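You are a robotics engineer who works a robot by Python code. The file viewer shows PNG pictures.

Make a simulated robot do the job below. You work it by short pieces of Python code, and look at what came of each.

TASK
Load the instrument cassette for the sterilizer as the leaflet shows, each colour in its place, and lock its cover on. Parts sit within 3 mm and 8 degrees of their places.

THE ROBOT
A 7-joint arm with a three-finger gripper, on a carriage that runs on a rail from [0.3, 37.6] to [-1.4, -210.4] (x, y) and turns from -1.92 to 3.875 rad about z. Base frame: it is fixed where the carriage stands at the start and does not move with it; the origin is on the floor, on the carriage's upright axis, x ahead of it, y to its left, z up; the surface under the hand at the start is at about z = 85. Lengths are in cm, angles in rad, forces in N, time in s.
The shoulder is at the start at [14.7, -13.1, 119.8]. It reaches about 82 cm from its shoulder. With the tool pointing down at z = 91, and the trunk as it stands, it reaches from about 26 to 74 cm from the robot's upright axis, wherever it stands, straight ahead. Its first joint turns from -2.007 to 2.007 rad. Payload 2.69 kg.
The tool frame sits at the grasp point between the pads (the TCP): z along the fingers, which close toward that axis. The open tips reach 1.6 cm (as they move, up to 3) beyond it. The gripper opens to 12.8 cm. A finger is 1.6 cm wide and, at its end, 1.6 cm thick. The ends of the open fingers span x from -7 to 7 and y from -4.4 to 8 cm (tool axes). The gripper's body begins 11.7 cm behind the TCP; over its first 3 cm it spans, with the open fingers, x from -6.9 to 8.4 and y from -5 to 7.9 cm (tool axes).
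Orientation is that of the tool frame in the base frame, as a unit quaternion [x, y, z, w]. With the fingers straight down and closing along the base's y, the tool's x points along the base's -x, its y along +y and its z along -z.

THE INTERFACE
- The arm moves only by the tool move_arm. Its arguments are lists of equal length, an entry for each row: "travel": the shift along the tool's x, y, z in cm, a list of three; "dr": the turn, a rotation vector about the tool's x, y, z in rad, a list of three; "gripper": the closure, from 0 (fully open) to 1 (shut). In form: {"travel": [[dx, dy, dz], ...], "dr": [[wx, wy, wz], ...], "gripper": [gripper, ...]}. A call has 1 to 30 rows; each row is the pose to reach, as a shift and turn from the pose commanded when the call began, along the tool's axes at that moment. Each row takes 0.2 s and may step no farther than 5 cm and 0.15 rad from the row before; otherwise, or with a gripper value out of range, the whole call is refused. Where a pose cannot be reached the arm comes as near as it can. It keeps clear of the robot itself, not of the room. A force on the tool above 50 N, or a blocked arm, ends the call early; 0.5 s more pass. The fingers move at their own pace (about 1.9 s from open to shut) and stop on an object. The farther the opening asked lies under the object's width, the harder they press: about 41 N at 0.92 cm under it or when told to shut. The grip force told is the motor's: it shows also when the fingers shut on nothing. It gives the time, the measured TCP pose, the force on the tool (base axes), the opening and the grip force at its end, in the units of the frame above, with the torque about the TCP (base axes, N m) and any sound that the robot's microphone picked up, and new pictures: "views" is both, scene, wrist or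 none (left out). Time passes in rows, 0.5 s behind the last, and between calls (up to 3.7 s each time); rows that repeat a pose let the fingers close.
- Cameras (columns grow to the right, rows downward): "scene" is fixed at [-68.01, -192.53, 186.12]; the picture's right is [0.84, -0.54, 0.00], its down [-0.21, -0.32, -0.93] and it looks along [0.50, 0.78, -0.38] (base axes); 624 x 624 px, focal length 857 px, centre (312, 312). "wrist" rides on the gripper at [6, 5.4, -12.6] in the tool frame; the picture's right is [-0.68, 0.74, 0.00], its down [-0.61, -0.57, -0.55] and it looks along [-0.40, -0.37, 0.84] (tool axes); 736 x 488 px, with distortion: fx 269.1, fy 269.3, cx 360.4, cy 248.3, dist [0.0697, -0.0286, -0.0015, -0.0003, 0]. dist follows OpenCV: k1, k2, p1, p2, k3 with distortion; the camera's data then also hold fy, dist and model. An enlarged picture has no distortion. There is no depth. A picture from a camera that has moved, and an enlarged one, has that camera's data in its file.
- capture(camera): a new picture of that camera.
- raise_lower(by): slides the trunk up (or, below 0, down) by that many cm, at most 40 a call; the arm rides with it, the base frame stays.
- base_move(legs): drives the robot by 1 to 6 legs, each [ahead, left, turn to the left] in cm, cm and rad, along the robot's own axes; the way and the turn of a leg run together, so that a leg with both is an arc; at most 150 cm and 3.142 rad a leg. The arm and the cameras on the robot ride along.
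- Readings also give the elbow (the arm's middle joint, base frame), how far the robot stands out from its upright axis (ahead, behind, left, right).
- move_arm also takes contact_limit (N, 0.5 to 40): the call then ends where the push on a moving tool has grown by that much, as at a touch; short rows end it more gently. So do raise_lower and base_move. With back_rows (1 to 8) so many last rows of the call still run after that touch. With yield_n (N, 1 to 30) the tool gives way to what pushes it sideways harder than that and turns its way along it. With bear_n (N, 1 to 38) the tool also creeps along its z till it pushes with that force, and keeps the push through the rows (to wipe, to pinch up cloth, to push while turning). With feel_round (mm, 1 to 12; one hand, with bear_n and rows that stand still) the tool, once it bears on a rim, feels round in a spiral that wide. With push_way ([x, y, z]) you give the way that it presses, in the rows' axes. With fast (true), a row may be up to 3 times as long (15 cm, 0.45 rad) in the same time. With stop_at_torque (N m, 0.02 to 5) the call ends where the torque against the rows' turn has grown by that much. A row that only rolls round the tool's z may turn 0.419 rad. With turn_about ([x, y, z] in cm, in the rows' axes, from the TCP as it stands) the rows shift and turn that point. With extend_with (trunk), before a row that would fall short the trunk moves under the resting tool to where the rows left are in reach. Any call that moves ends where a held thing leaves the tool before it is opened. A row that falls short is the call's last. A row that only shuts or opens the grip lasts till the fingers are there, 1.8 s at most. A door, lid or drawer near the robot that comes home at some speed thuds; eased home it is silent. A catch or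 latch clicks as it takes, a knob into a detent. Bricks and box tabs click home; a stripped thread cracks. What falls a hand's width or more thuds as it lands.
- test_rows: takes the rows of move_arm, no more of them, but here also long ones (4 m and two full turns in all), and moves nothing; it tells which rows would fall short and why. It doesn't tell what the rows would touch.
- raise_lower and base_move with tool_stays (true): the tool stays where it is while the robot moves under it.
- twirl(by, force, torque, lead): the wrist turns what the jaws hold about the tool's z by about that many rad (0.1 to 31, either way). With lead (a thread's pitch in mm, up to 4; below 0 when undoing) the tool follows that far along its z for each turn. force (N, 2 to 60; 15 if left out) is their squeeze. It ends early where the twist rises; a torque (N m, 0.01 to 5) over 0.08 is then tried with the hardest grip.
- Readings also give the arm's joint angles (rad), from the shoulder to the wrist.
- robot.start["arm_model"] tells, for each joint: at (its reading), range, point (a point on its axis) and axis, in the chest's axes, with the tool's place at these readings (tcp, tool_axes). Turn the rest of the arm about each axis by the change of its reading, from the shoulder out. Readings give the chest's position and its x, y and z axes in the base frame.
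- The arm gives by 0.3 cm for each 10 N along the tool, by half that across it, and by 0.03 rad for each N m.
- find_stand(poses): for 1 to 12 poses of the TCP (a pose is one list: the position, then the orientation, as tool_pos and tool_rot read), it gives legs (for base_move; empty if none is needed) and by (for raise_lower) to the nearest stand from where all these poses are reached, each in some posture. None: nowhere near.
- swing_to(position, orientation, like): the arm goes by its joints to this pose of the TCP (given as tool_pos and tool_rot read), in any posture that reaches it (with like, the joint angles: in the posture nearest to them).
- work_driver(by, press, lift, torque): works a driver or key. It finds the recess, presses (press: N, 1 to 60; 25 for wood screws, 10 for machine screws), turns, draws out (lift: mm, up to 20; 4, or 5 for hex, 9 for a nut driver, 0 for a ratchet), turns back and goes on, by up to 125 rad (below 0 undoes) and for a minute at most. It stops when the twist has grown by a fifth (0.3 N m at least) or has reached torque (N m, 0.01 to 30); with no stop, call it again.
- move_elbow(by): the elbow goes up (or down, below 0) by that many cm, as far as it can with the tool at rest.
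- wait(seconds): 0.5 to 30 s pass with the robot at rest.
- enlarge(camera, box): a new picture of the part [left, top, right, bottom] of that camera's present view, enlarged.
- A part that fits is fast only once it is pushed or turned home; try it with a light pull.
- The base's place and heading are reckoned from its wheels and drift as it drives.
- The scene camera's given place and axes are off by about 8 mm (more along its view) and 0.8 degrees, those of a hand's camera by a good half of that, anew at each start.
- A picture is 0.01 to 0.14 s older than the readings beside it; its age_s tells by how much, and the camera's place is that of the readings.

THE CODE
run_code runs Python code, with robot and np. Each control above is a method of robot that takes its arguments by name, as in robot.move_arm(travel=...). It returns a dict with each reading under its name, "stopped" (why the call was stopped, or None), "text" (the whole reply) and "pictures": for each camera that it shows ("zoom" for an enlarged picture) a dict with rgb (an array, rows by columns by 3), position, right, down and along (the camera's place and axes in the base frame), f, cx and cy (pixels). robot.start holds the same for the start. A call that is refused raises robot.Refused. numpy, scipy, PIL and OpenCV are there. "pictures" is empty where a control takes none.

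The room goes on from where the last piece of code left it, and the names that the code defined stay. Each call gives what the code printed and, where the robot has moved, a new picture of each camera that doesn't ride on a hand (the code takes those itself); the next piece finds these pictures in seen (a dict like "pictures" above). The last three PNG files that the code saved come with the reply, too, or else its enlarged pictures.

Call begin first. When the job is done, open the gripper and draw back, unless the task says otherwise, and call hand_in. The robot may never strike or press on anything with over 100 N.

Request:
begin()

```text
The code runs in /workdir/runs/start0.
time_s: 0.0
tool_pos: [47.56, -21.08, 122.42]
tool_rot: [0.0, 1.0, 0.0, 0.0]
force: [0.2, -0.5, 0.2]
ft_torque: [0.0, 0.02, 0.02]
gripper_width: 12.81
finger_force: 0.0
joint angles: [0.983, -0.742, 0.237, 1.414, -0.56, 1.798, -0.801]
elbow: [24.7, -15.35, 149.06]
trunk travel left (down, up): [-83.5, 15.5]
robot x, y, heading: [-0.36, 0.07, -0.001]
stands out: [55.5, 21.8, 58.7, 231.4]
chest position: [-0.01, -0.04, 121.8]
chest axes: [[1.0, 0.0, 0.0], [0.0, 1.0, 0.0], [0.0, 0.0, 1.0]]
at 0 s; pictures: scene
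```

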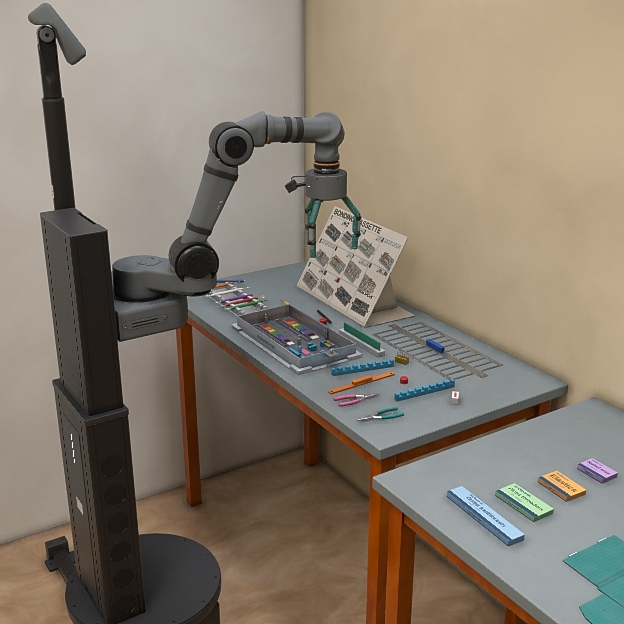

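```python
from PIL import Image
print(robot.start.keys())
print(robot.start['arm_model'])
r=robot.capture(camera='wrist')
print(r['text'])
w=r['pictures']['wrist']
print({k:v for k,v in w.items() if k!='rgb'})
Image.fromarray(w['rgb']).save('w.png')
z=robot.enlarge(camera='scene',box=[290,195,420,325])
Image.fromarray(z['pictures']['zoom']['rgb']).save('z1.png')
print({k:v for k,v in z['pictures']['zoom'].items() if k!='rgb'},z['pictures']['zoom']['rgb'].shape)
z=robot.enlarge(camera='scene',box=[200,200,520,520])
Image.fromarray(z['pictures']['zoom']['rgb']).save('z2.png')
```

```text
dict_keys(['stopped', 'text', 'time_s', 'tool_pos', 'tool_rot', 'force', 'ft_torque', 'gripper_width', 'finger_force', 'joint angles', 'elbow', 'trunk travel left (down, up)', 'robot x, y, heading', 'stands out', 'chest position', 'chest axes', 'pictures', 'arm_model'])
{'at': [0.98297, -0.74211, 0.23806, 1.41441, -0.56025, 1.79699, -0.80111], 'range': [[-1.95477, 1.95477], [-2.35619, 2.35619], [-0.31416, 2.70526], [0.03491, 2.56563], [-2.86234, 2.86234], [-2.86234, 2.86234], [-3.00197, 3.00197]], 'point': [[6.0, 0.0, -10.0], [14.71, -13.06, -2.0], [14.71, -13.06, 0.0], [24.6, -15.49, 27.08], [32.1, -17.33, 29.97], [47.44, -21.1, 28.68], [47.44, -21.1, 21.68]], 'axis': [[0.0, 0.0, -1.0], [0.0, 0.0, -1.0], [0.2384, 0.9712, 0.0], [0.2384, 0.9712, 0.0], [0.9679, -0.2376, -0.0816], [0.6226, 0.6025, -0.4994], [0.0007, 0.0006, -1.0]], 'slides': [False, False, False, False, False, False, False], 'tcp': [47.46, -21.08, 0.68], 'tool_axes': [[-1.0, 0.0007, -0.0007], [0.0007, 1.0, 0.0006], [0.0007, 0.0006, -1.0]]}
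taken
{'position': array([ 41.67, -15.74, 135.18]), 'right': array([6.764e-01, 7.365e-01, 7.000e-04]), 'down': array([ 0.6156, -0.5658,  0.5486]), 'along': array([ 0.4044, -0.3707, -0.836 ]), 'f': 269.1, 'cx': 360.4, 'cy': 248.3, 'fy': 269.3, 'dist': array([ 0.0697, -0.0286, -0.0015, -0.0003,  0.    ]), 'model': 'radial', 'age_s': 0.107}
{'position': array([ -68.01, -192.53,  186.12]), 'right': array([ 0.8411, -0.5408,  0.    ]), 'down': array([-0.2053, -0.3193, -0.9252]), 'along': array([ 0.5003,  0.7782, -0.3796]), 'f': 4114.6, 'cx': 105.6, 'cy': 561.6, 'age_s': 0.084} (624, 624, 3)
at 0 s; pictures: w.png, z1.png, z2.png
```

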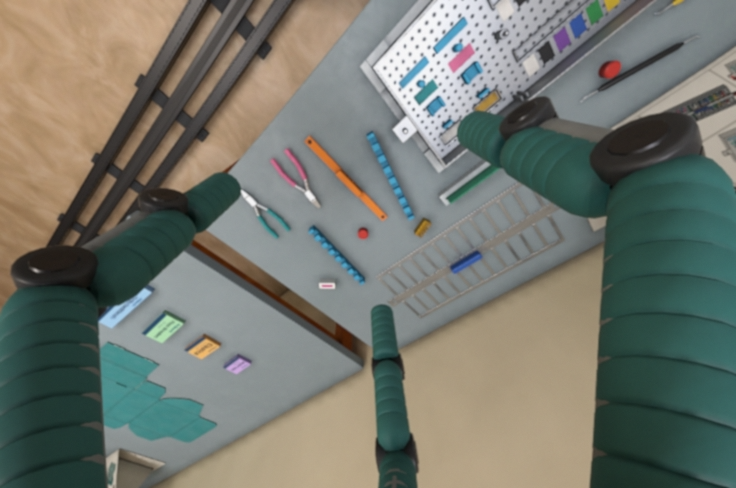

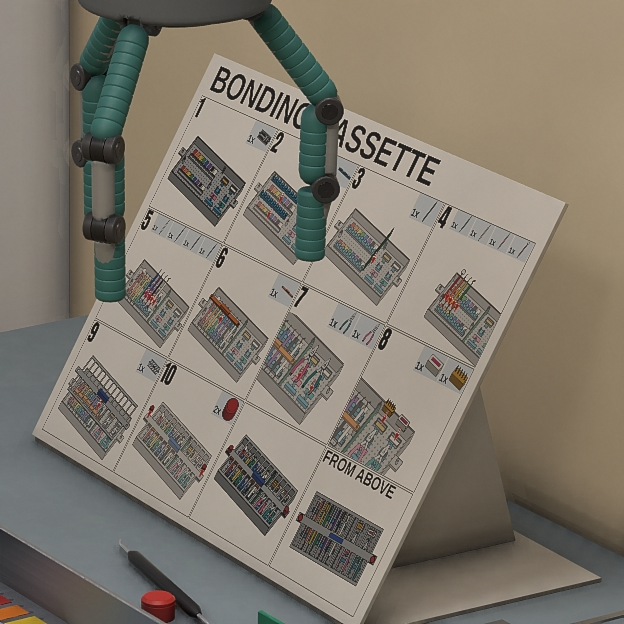

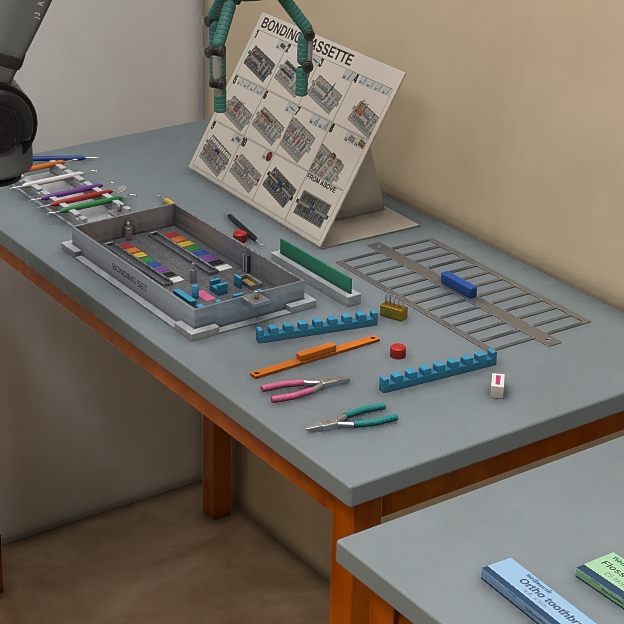

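```python
def zoom(box,name,cam='scene',up=1):
    z=robot.enlarge(camera=cam,box=box)['pictures']['zoom']
    im=Image.fromarray(z['rgb'])
    if up!=1: im=im.resize((int(im.width*up),int(im.height*up)),Image.LANCZOS)
    im.save(name); return z
zoom([230,280,370,420],'z1.png',up=1.6)
zoom([180,250,284,354],'z2.png',up=1.6)
zoom([320,310,480,470],'z3.png',up=1.6)
```

```text
at 0 s; pictures: z1.png, z2.png, z3.png
```

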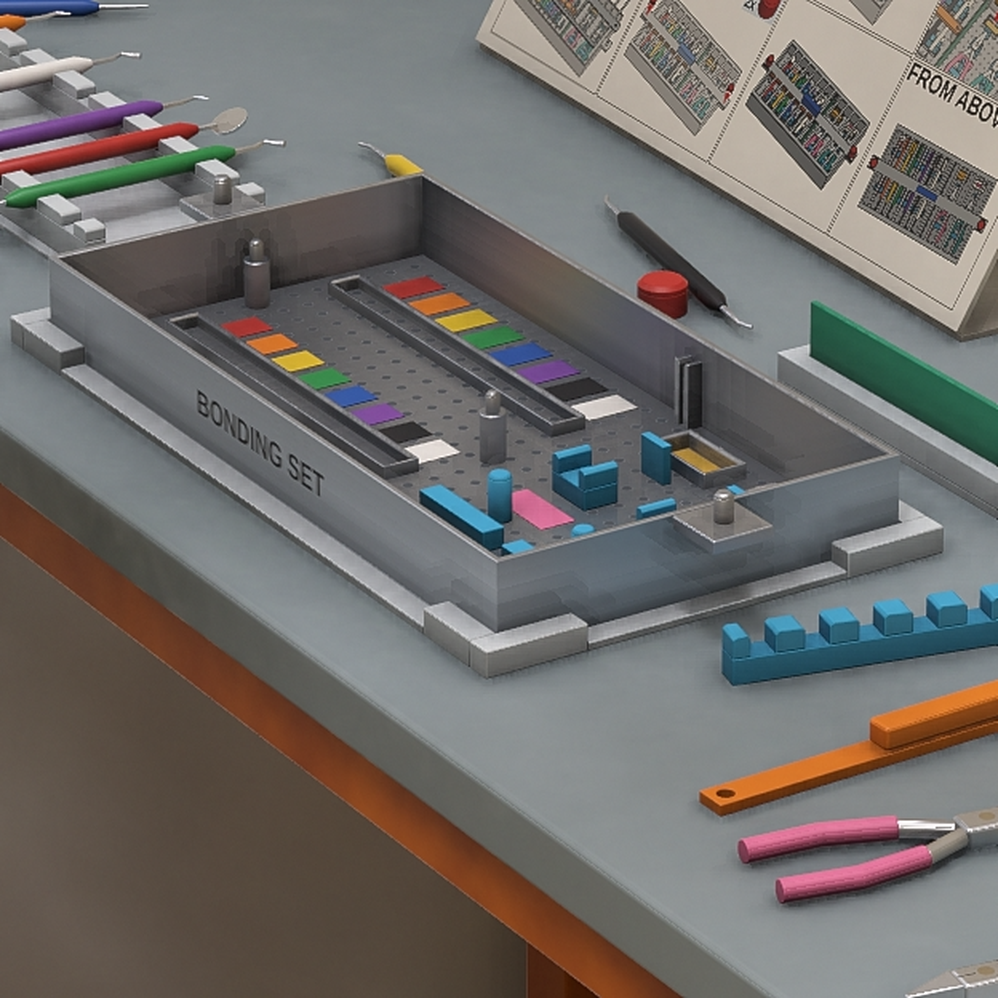

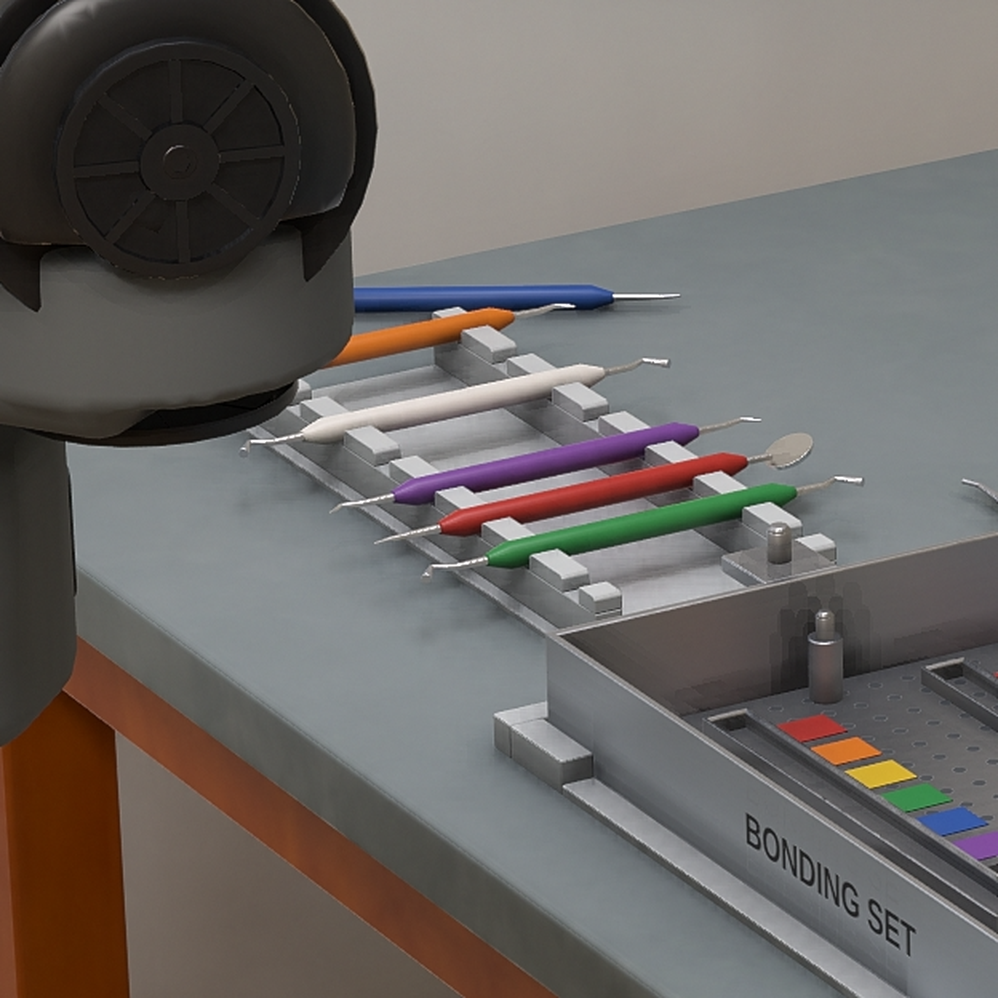

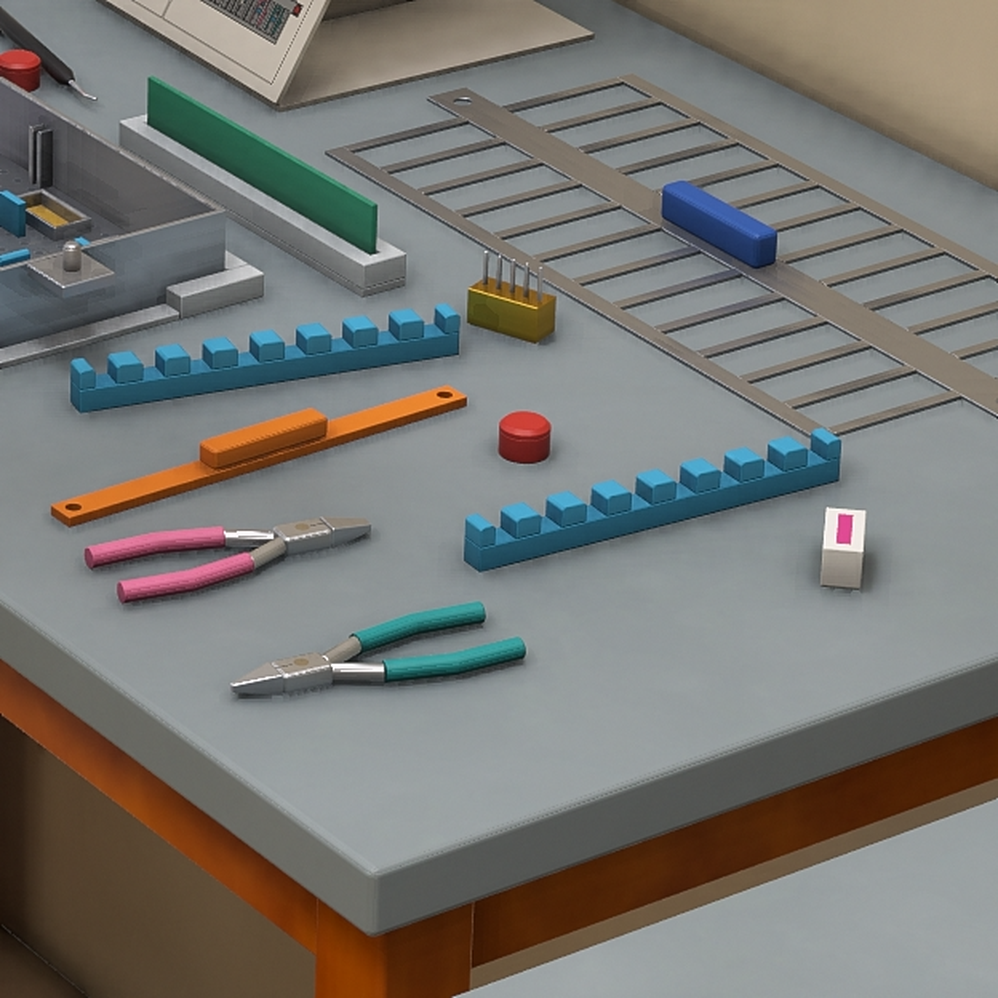

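```python
import cv2, json
from scipy.spatial.transform import Rotation as Rot, Slerp
np.set_printoptions(precision=3,suppress=True,linewidth=150)
def camR(c): return np.array([c['right'],c['down'],c['along']]).T
def ray(c,u,v):
    if c.get('dist') is not None:
        K=np.array([[c['f'],0,c['cx']],[0,c.get('fy',c['f']),c['cy']],[0,0,1]])
        p=cv2.undistortPoints(np.array([[[u,v]]],float),K,np.array(c['dist'],float))[0,0]
    else: p=[(u-c['cx'])/c['f'],(v-c['cy'])/c.get('fy',c['f'])]
    d=camR(c)@np.array([p[0],p[1],1]); return d/np.linalg.norm(d)
def onz(c,u,v,z):
    d=ray(c,u,v); p=np.array(c['position']); return p+d*(z-p[2])/d[2]
def proj(c,P):
    P=np.asarray(P,float); q=(P-np.array(c['position']))@camR(c)
    x=q[...,0]/q[...,2]; y=q[...,1]/q[...,2]
    if c.get('dist') is not None:
        k1,k2,p1,p2,k3=c['dist']; r2=x*x+y*y; s=1+k1*r2+k2*r2*r2+k3*r2**3
        x,y=x*s+2*p1*x*y+p2*(r2+2*x*x), y*s+p1*(r2+2*y*y)+2*p2*x*y
    return np.stack([c['cx']+c['f']*x,c['cy']+c.get('fy',c['f'])*y],-1)
S=robot.start['pictures']['scene']
for n,p in dict(lb=(297,286),rb=(364,326),cass1=(300,374),cass2=(362,355),cass3=(232,326),tab=(381,450),tab2=(568,385),inst=(230,300),cover=(436,348),pl=(380,416),blue=(230,282)).items():
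    print(n,onz(S,*p,85))
print(robot.start['text'])
```

```text
lb [73.459 36.828 85.   ]
rb [72.373 -2.905 85.   ]
cass1 [ 39.26  -19.812  85.   ]
cass2 [ 59.944 -19.102  85.   ]
cass3 [39.192 18.429 85.   ]
tab [ 34.336 -61.81   85.   ]
tab2 [ 93.911 -62.488  85.   ]
inst [48.573 37.595 85.   ]
cover [ 80.206 -26.623  85.   ]
pl [ 43.444 -49.323  85.   ]
blue [56.351 52.424 85.   ]
time_s: 0.0
tool_pos: [47.56, -21.08, 122.42]
tool_rot: [0.0, 1.0, 0.0, 0.0]
force: [0.2, -0.5, 0.2]
ft_torque: [0.0, 0.02, 0.02]
gripper_width: 12.81
finger_force: 0.0
joint angles: [0.983, -0.742, 0.237, 1.414, -0.56, 1.798, -0.801]
elbow: [24.7, -15.35, 149.06]
trunk travel left (down, up): [-83.5, 15.5]
robot x, y, heading: [-0.36, 0.07, -0.001]
stands out: [55.5, 21.8, 58.7, 231.4]
chest position: [-0.01, -0.04, 121.8]
chest axes: [[1.0, 0.0, 0.0], [0.0, 1.0, 0.0], [0.0, 0.0, 1.0]]
at 0 s; pictures: none, as the robot has not moved
```

```python
ST={'last':robot.start,'g':0.0}
def upd(r):
    if 'tool_pos' in r: ST['last']=r
    return r
def pose():
    r=ST['last']; return np.array(r['tool_pos'],float),Rot.from_quat(r['tool_rot'])
R0=Rot.from_quat([0,1,0,0])
def Rd(yaw_deg): return Rot.from_euler('z',yaw_deg,degrees=True)*R0
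def yaw_of(R): 
    m=(R*R0.inv()).as_matrix(); return np.degrees(np.arctan2(m[1,0],m[0,0]))
def brief(r):
    R=Rot.from_quat(r['tool_rot'])
    print('t',r['time_s'],'pos',np.array(r['tool_pos']),'yaw %.1f'%yaw_of(R),'z',R.as_matrix()[:,2],'F',r['force'],'T',r['ft_torque'],'w',r['gripper_width'],'ff',r['finger_force'],'stop',r['stopped'], ('SOUND '+str([l for l in r['text'].split('\n') if 'sound' in l.lower() or 'heard' in l.lower()])) if ('sound' in r['text'].lower() or 'heard' in r['text'].lower()) else '')
def rows_to(p,R,step=3.0,astep=0.12,rv=None):
    p0,Rc=pose()
    d=Rc.inv().apply(np.asarray(p,float)-p0); w=(Rc.inv()*R).as_rotvec() if rv is None else rv
    n=int(max(1,np.ceil(np.linalg.norm(d)/step),np.ceil(np.linalg.norm(w)/astep)))
    return d,w,n
def test(p,R):
    d,w,n=rows_to(p,R); n=min(n,30)
    r=robot.test_rows(travel=[list(d*(i+1)/n) for i in range(n)],dr=[list(w*(i+1)/n) for i in range(n)],gripper=[ST['g']]*n)
    return r['text']
def go(p=None,R=None,g=None,step=3.0,astep=0.12,quiet=False,**kw):
    if p is None: p=pose()[0]
    if R is None: R=pose()[1]
    if g is not None: ST['g']=g
    while True:
        d,w,n=rows_to(p,R,step,astep); m=min(n,30)
        r=upd(robot.move_arm(travel=[list(map(float,d*(i+1)/n)) for i in range(m)],dr=[list(map(float,w*(i+1)/n)) for i in range(m)],gripper=[float(ST['g'])]*m,**kw))
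        if m==n or r['stopped']: break
    if not quiet or r['stopped']: brief(r)
    return r
def cap(name=None):
    c=robot.capture(camera='wrist')['pictures']['wrist']
    if name: Image.fromarray(c['rgb']).save(name)
    return c
CP=np.array([6,5.4,-12.6])
_w=w if isinstance(w,dict) else None
CR=R0.inv().as_matrix()@camR(_w); print(CR, R0.inv().apply(_w['position']-np.array(robot.start['tool_pos'])))
def look_pose(cpos,target,up=(0,0,1)):
    a=np.array(target,float)-cpos; a/=np.linalg.norm(a)
    rt=np.cross(a,up); rt/=np.linalg.norm(rt); dn=np.cross(a,rt)
    R=Rot.from_matrix(np.array([rt,dn,a]).T@CR.T)
    return np.array(cpos)-R.apply(CP),R
print(test([50,10,112],Rd(42.6)))
for P in ([80,-27,90],[43,-49,90],[56,52,90],[48,37,90]):
    print(P,test(P,Rd(0)))
```

```text
[[-0.676 -0.616 -0.404]
 [ 0.737 -0.566 -0.371]
 [-0.001 -0.549  0.836]] [  5.89   5.34 -12.76]
every row is in reach
[80, -27, 90] would fall short: row 11, 12, 13, 14, 15, 16 (row 11: the arm is stretched; short by 1.1 cm and 0.0 rad; no clear posture reaches the last pose from here; it does with the tool turned by [0.0, -0.524, 0.0] rad about the base axes; with extend_with the robot looks for a place from which the rows are in reach)
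[43, -49, 90] every row is in reach
[56, 52, 90] would fall short: row 26, 27 (row 26: the arm is stretched; short by 2.5 cm and 0.0 rad; no clear posture reaches the last pose from here; it does with the tool turned by [0.192, -0.192, 0.0] rad about the base axes; with extend_with the robot looks for a place from which the rows are in reach)
[48, 37, 90] every row is in reach
at 0 s; pictures: scene
```

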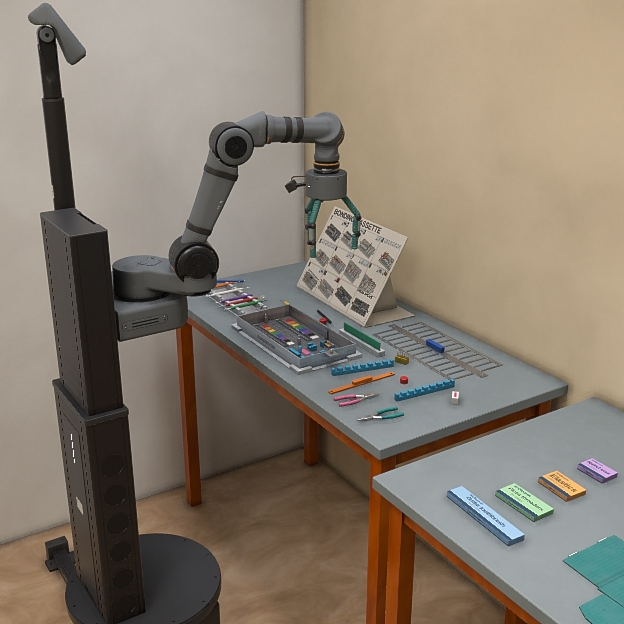

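```python
Rv=Rot.from_rotvec([0,-0.3,0])*Rd(42.6)
print(test([58,16,106],Rv))
go([52,5,118],Rd(42.6))
r=go([58,16,106],Rv)
print(r['text'])
c=cap('w.png')
```

```text
every row is in reach
t 2.5 pos [ 51.97   4.81 118.13] yaw 42.6 z [ 0.001 -0.004 -1.   ] F [-0.3, 0.1, -0.1] T [0.02, -0.01, 0.02] w 12.81 ff 0.1 stop None 
t 4.1 pos [ 58.03  16.34 105.79] yaw 44.1 z [ 0.293  0.006 -0.956] F [0.2, 0.7, 0.3] T [0.02, -0.01, 0.0] w 12.81 ff 0.0 stop None 
time_s: 4.1
tool_pos: [58.03, 16.34, 105.79]
tool_rot: [-0.361, 0.921, -0.051, 0.139]
force: [0.2, 0.7, 0.3]
ft_torque: [0.02, -0.01, 0.0]
gripper_width: 12.81
finger_force: 0.0
joint angles: [0.627, -1.309, 0.606, 1.597, -0.497, 0.841, -0.096]
elbow: [33.54, 2.87, 143.44]
joints allow a turn about the tool's z of: [3.142, -2.793]
trunk travel left (down, up): [-83.5, 15.5]
robot x, y, heading: [-0.36, 0.08, -0.001]
stands out: [66.2, 21.8, 58.7, 231.5]
chest position: [0.09, 0.07, 121.96]
chest axes: [[1.0, 0.0, -0.0001], [0.0, 1.0, -0.0002], [0.0001, 0.0002, 1.0]]
at 4 s; pictures: scene, w.png
```

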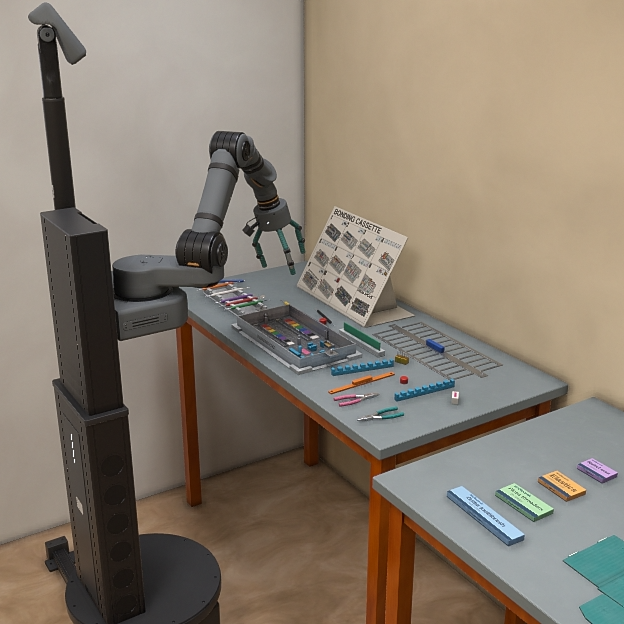

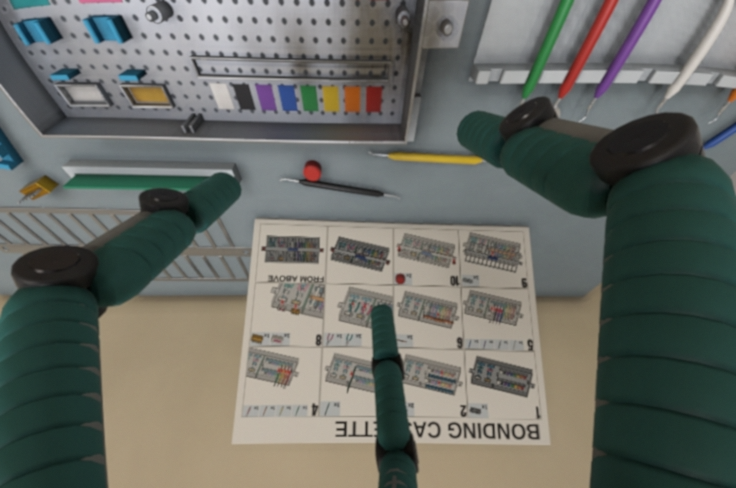

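```python
def tri(obs):
    A=np.zeros((3,3)); b=np.zeros(3)
    for c_,u,v in obs:
        d=ray(c_,u,v); M=np.eye(3)-np.outer(d,d); A+=M; b+=M@np.array(c_['position'])
    P=np.linalg.solve(A,b)
    return P,[np.round(proj(c_,P)-[u,v],1) for c_,u,v in obs]
for a,b in [((297,286),(529,227)),((364,326),(255,219)),((408,237),(232,443)),((335,206),(550,445))]:
    print(tri([(S,*a),(c,*b)]))
Rv=Rot.from_rotvec([0,-0.85,0])*Rd(42.6)
print(test([66,16,111],Rv))
```

```text
(array([79.818, 45.384, 81.86 ]), [array([ 2.6, -2.3]), array([ 2.4, -7. ])])
(array([75.473,  0.026, 84.237]), [array([ 2.5, -3.1]), array([ 0.7, -7.9])])
(array([ 89.668,  -0.535, 110.635]), [array([ 0.1, -4.5]), array([ -0. , -12.6])])
(array([ 89.715,  39.391, 110.949]), [array([-1.4, -3.8]), array([ -9.5, -11.7])])
every row is in reach
at 4 s; pictures: scene
```

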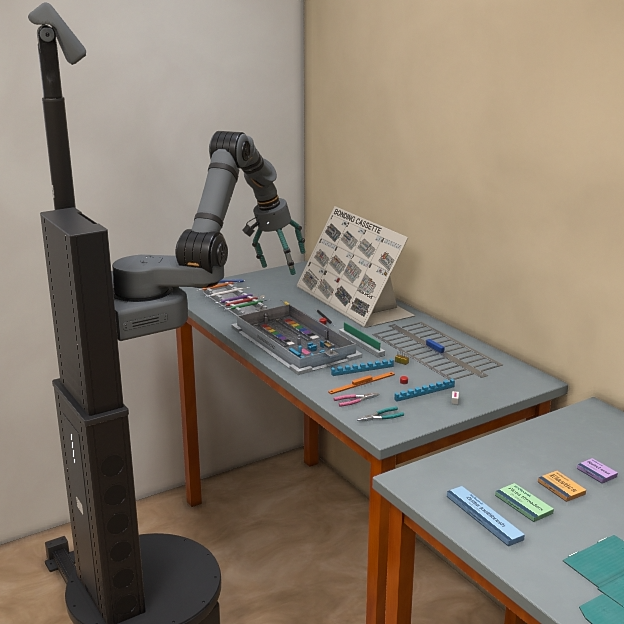

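```python
r=go([68,20,111],Rv)
c=cap('w.png')
```

```text
t 5.5 pos [ 68.04  19.93 111.11] yaw 53.9 z [ 0.749 -0.006 -0.663] F [0.5, -0.5, -0.6] T [0.0, -0.01, 0.0] w 12.81 ff 0.1 stop None
at 5 s; pictures: scene, w.png
```

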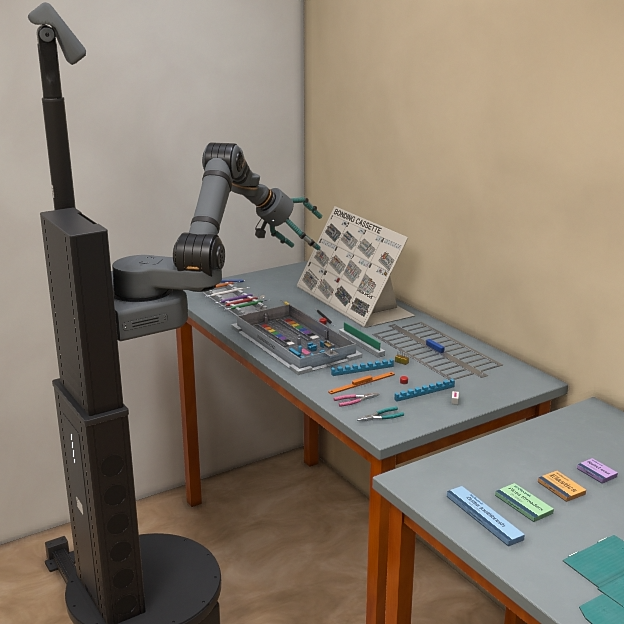

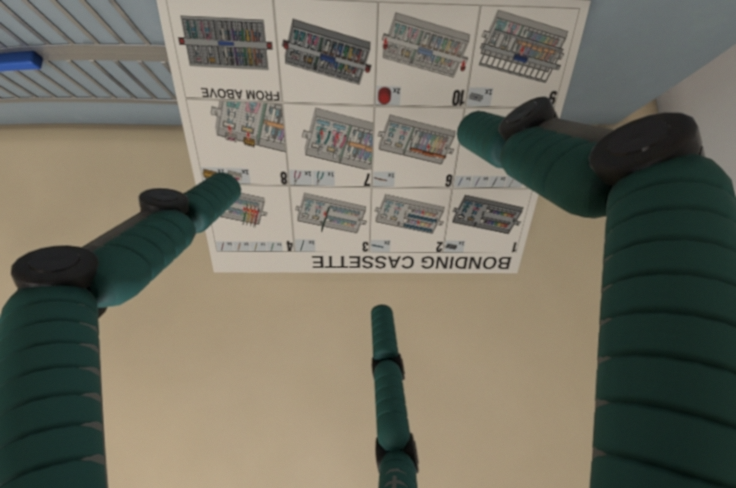

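```python
def wz(box,name,rot=True,up=1.5):
    z=robot.enlarge(camera='wrist',box=box)['pictures']['zoom']
    im=Image.fromarray(z['rgb'])
    if rot: im=im.rotate(180)
    im=im.resize((int(im.width*up),int(im.height*up)),Image.LANCZOS)
    im.save(name); return z
z=wz([445,180,535,258],'p1.png'); print(z['rgb'].shape,z['f'])
z=wz([365,180,455,258],'p2.png')
z=wz([285,180,375,258],'p3.png')
```

```text
(486, 736, 3) 1697.0
at 5 s; pictures: p1.png, p2.png, p3.png
```

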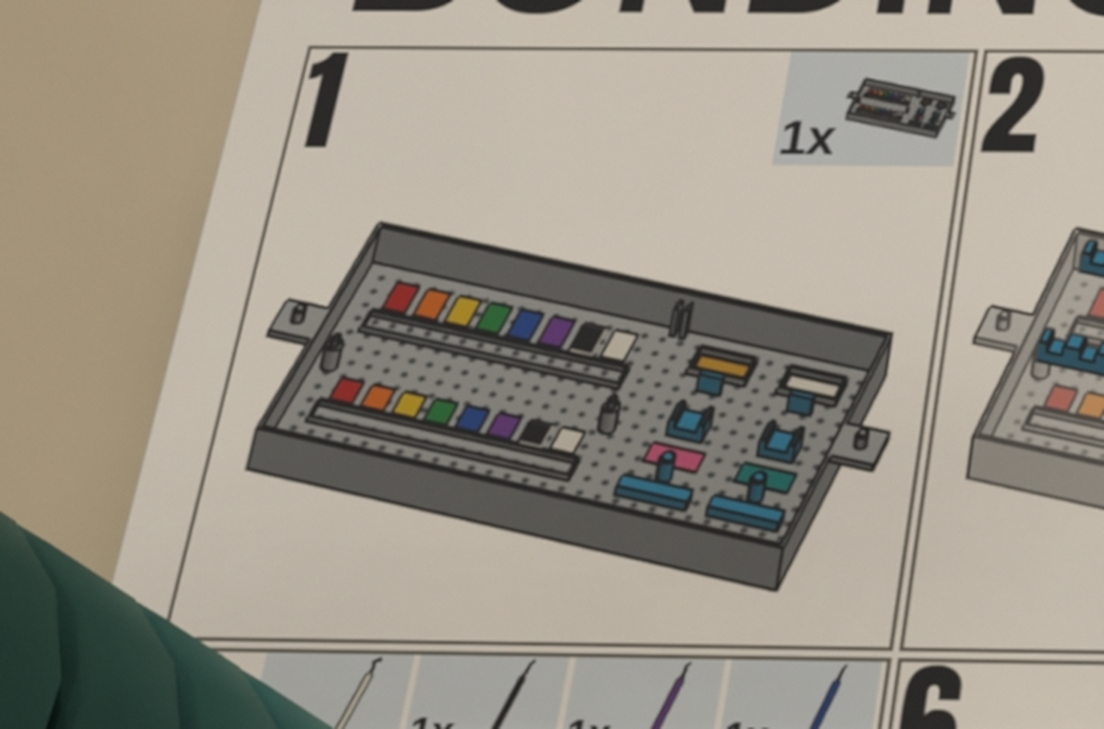

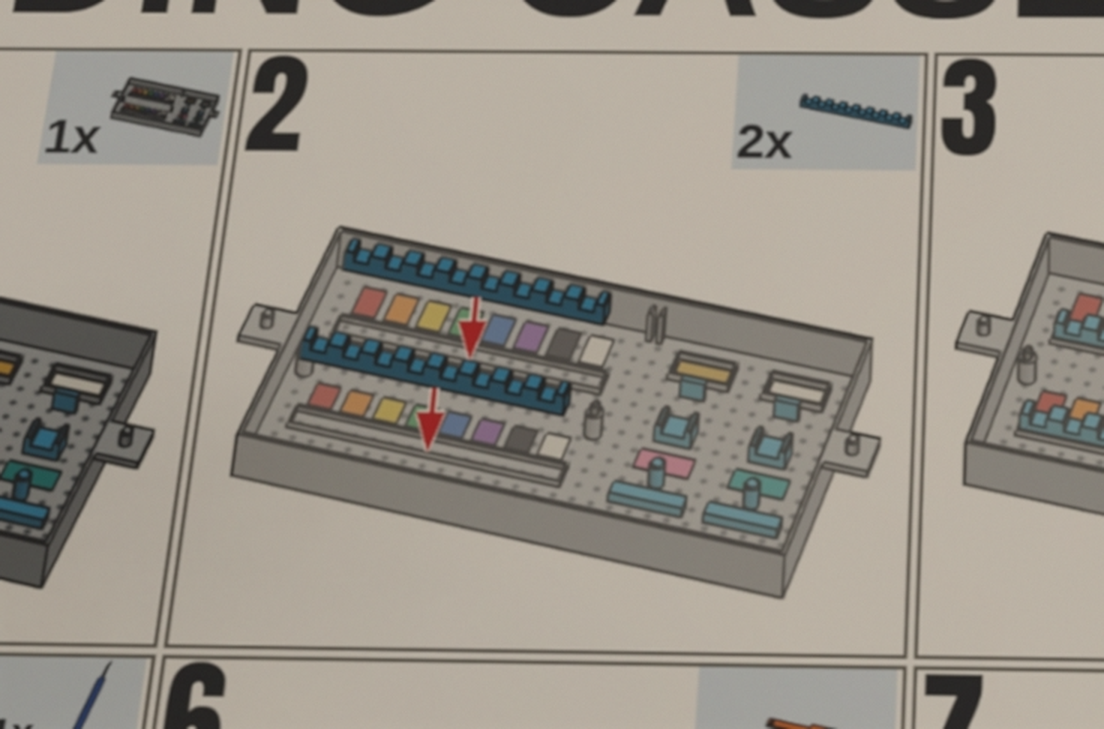

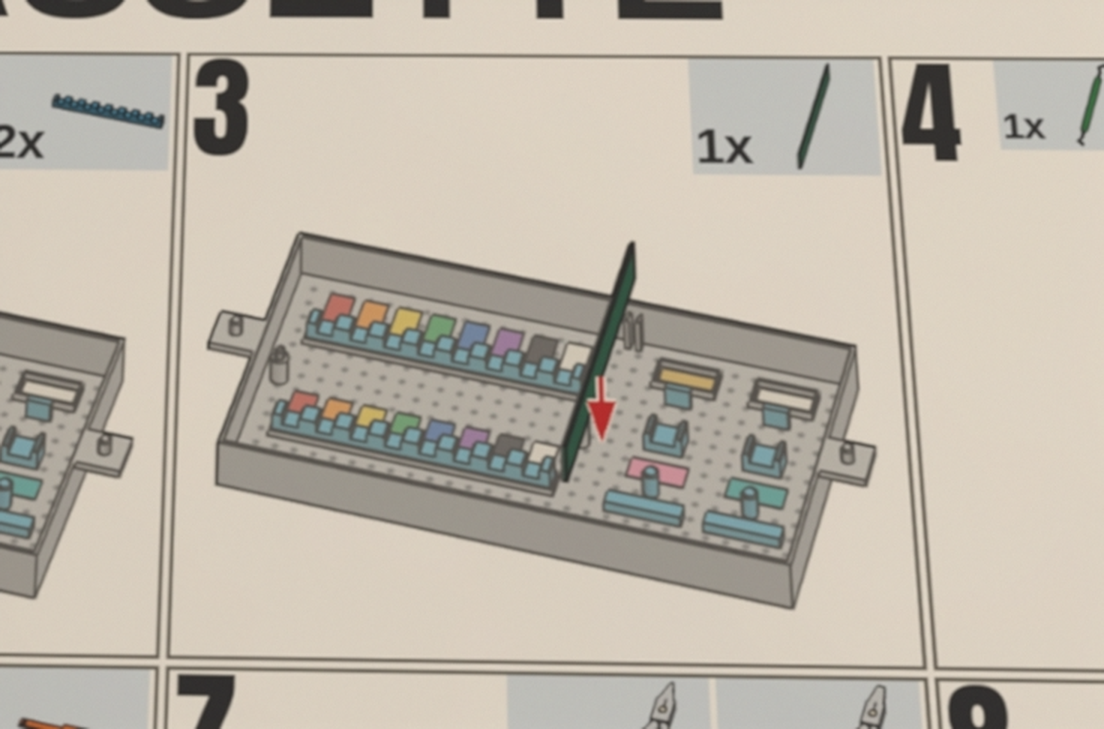

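```python
z=wz([370,100,465,190],'p1.png')
z=wz([280,100,380,190],'p2.png')
z=wz([185,95,295,190],'p3.png')
```

```text
at 5 s; pictures: p1.png, p2.png, p3.png
```

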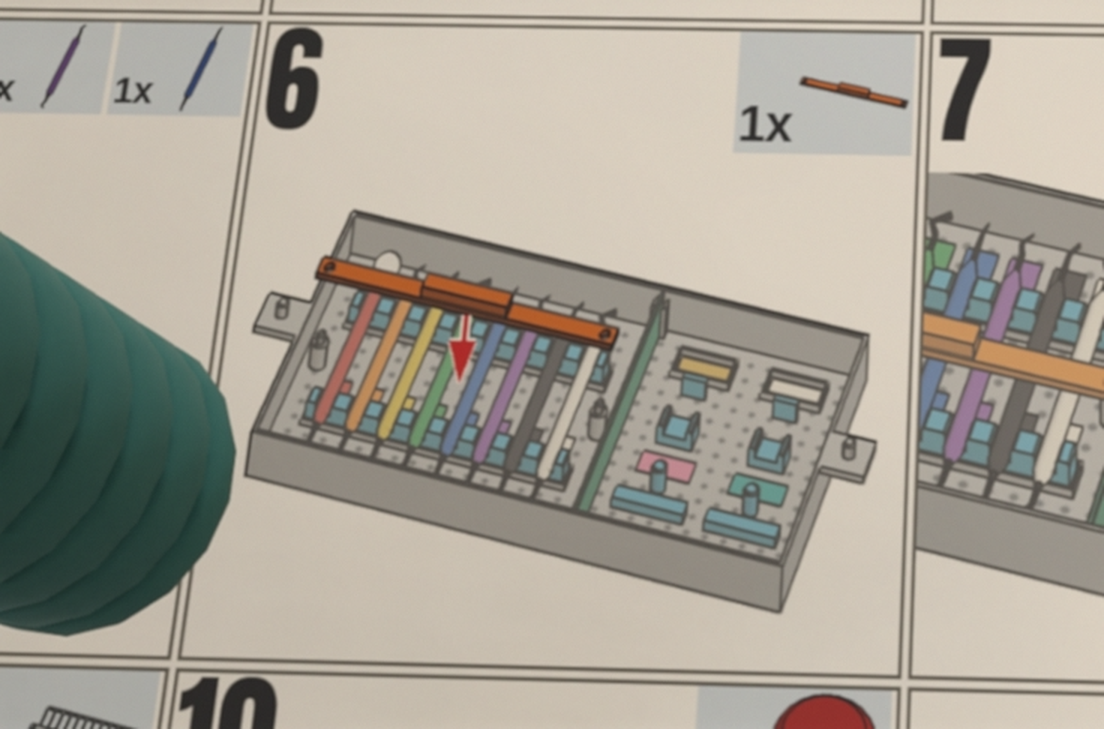

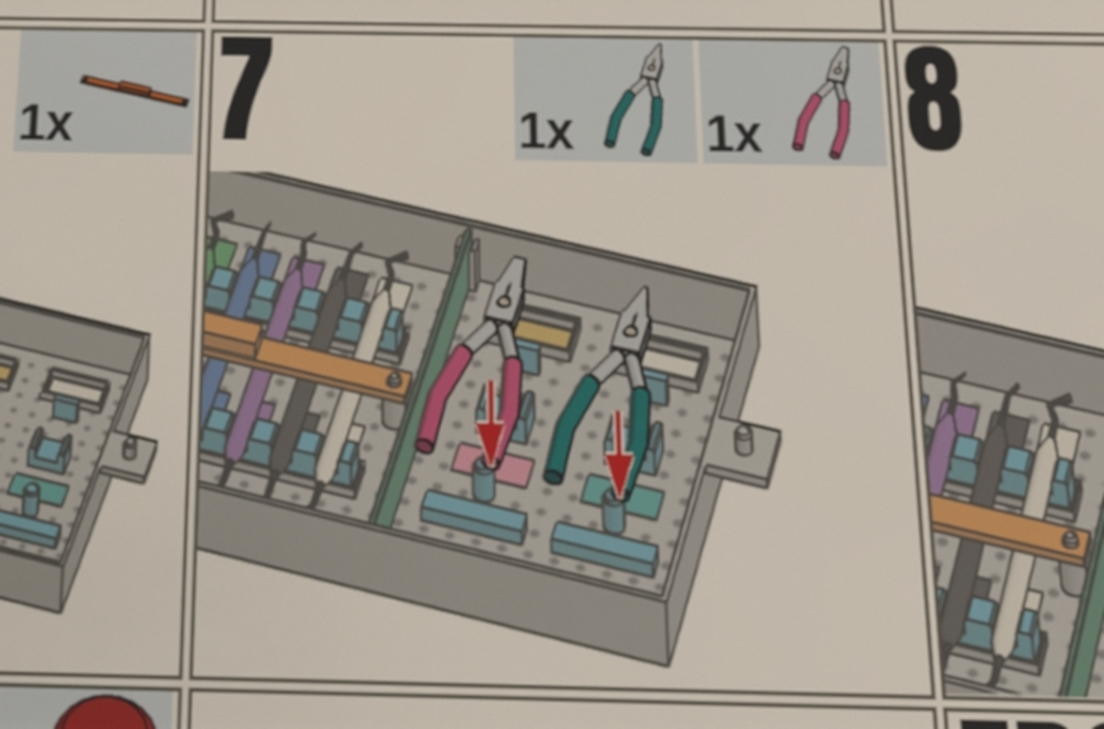

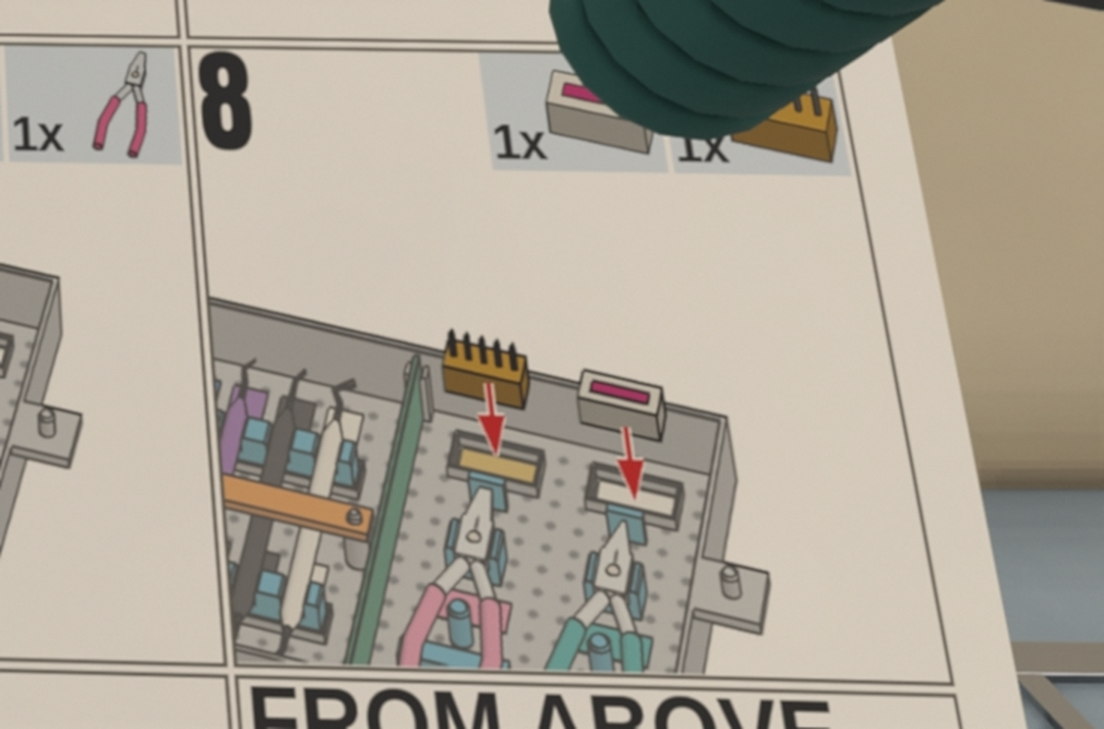

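```python
z=wz([465,0,590,108],'p1.png')
z=wz([370,0,485,108],'p2.png')
z=wz([275,10,385,100],'p3.png')
```

```text
at 5 s; pictures: p1.png, p2.png, p3.png
```

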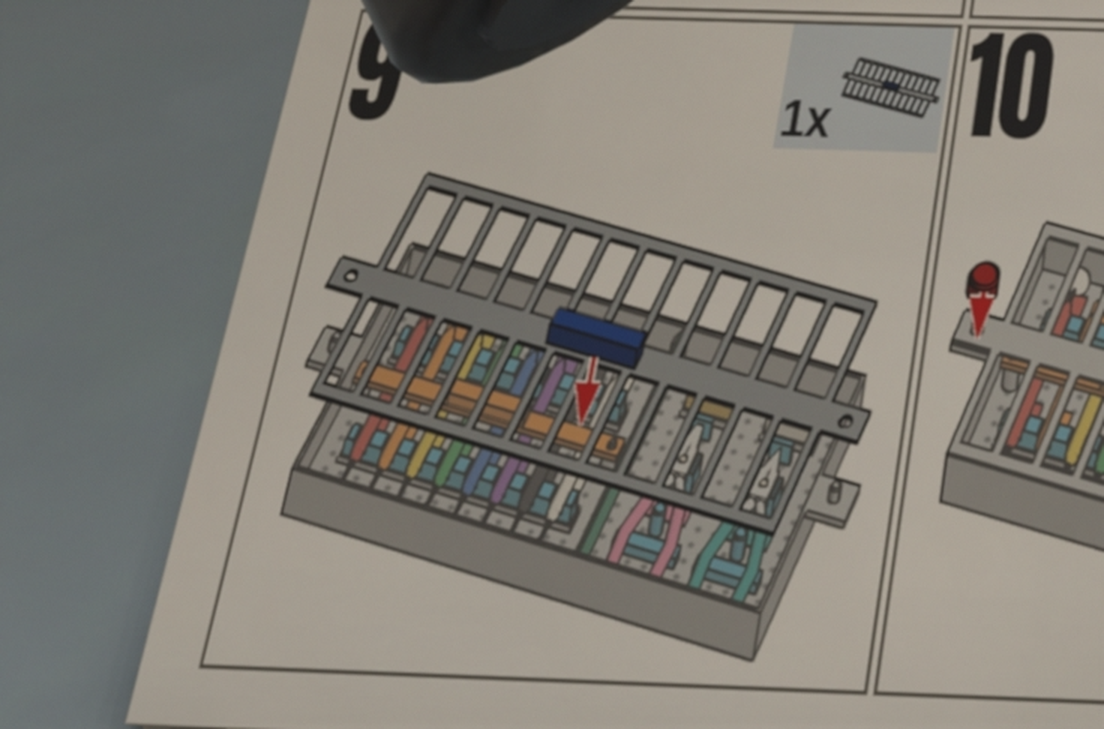

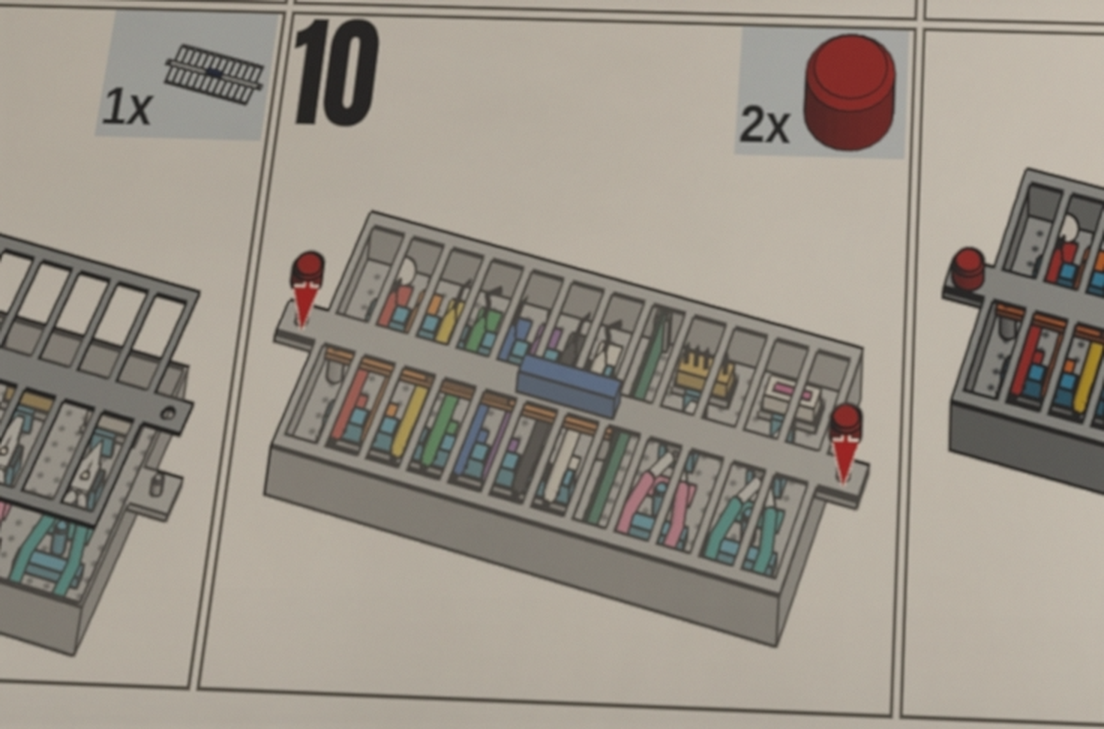

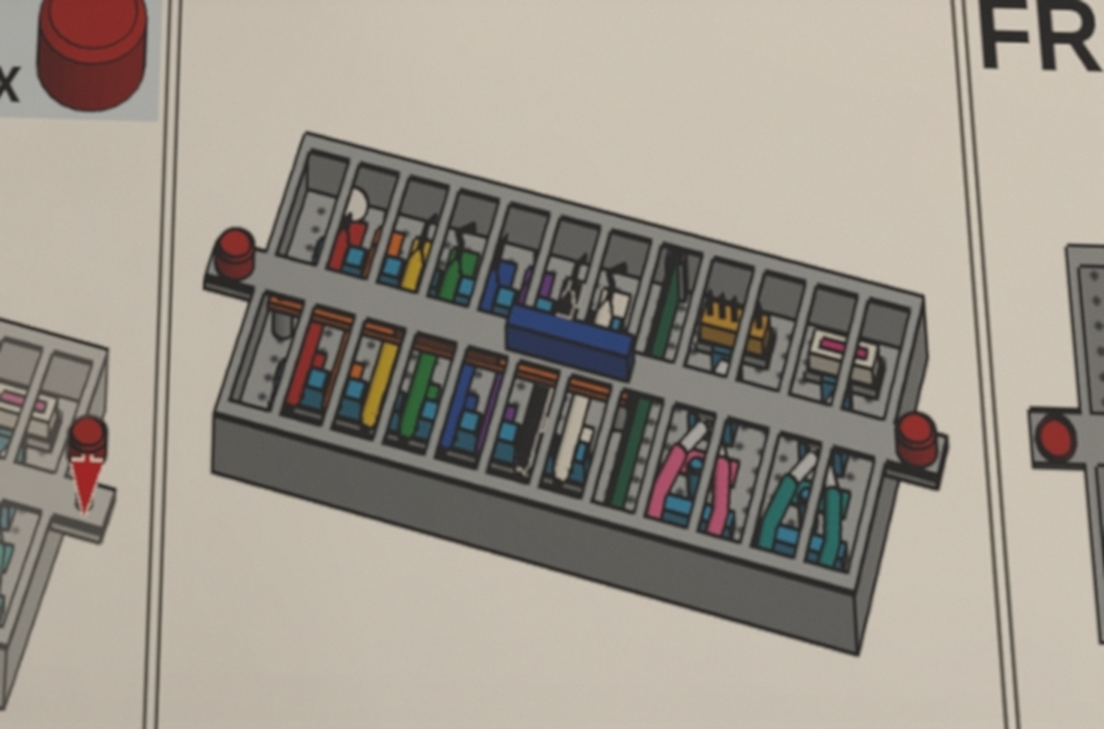

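```python
z=wz([170,5,285,85],'p1.png')
go([70,8,111],Rv); c=cap('w.png')
```

```text
t 7.0 pos [ 70.12   7.96 111.14] yaw 54.3 z [ 0.754  0.004 -0.656] F [0.9, 0.1, 0.7] T [0.02, 0.0, -0.03] w 12.81 ff 0.1 stop None
at 7 s; pictures: scene, p1.png, w.png
```

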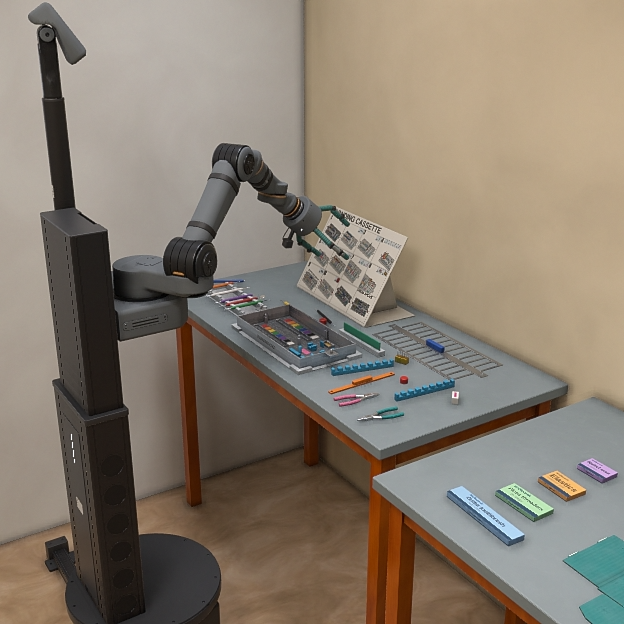

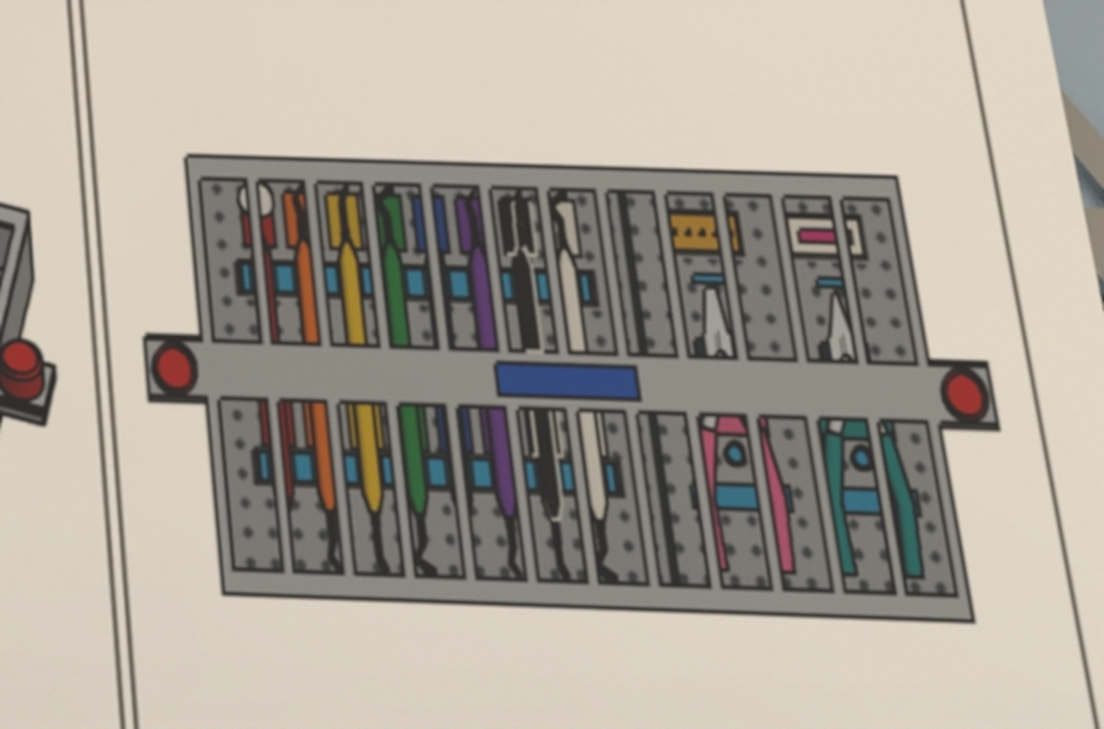

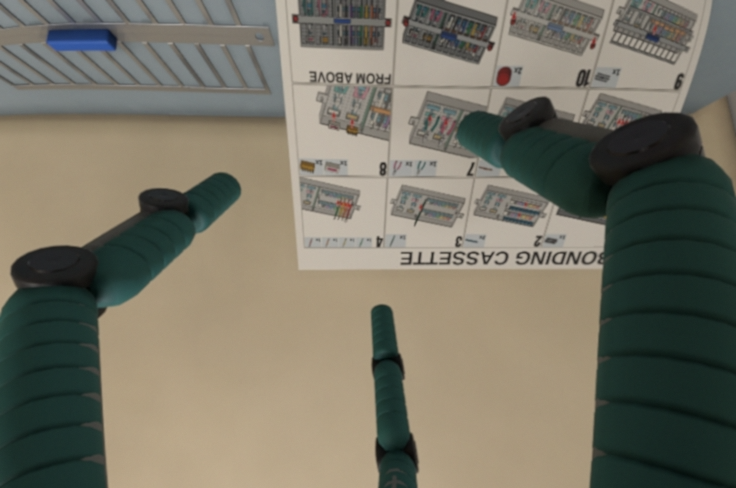

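```python
z=wz([296,172,392,254],'p1.png')
z=wz([296,82,396,180],'p2.png')
go([70,32,111],Rv); c=cap()
z=wz([330,82,450,184],'p3.png')
```

```text
t 9.7 pos [ 69.63  32.03 110.89] yaw 54.6 z [ 0.753 -0.004 -0.658] F [0.3, -0.4, -0.5] T [0.01, 0.0, -0.01] w 12.81 ff 0.0 stop None
at 10 s; pictures: scene, p1.png, p2.png, p3.png
```

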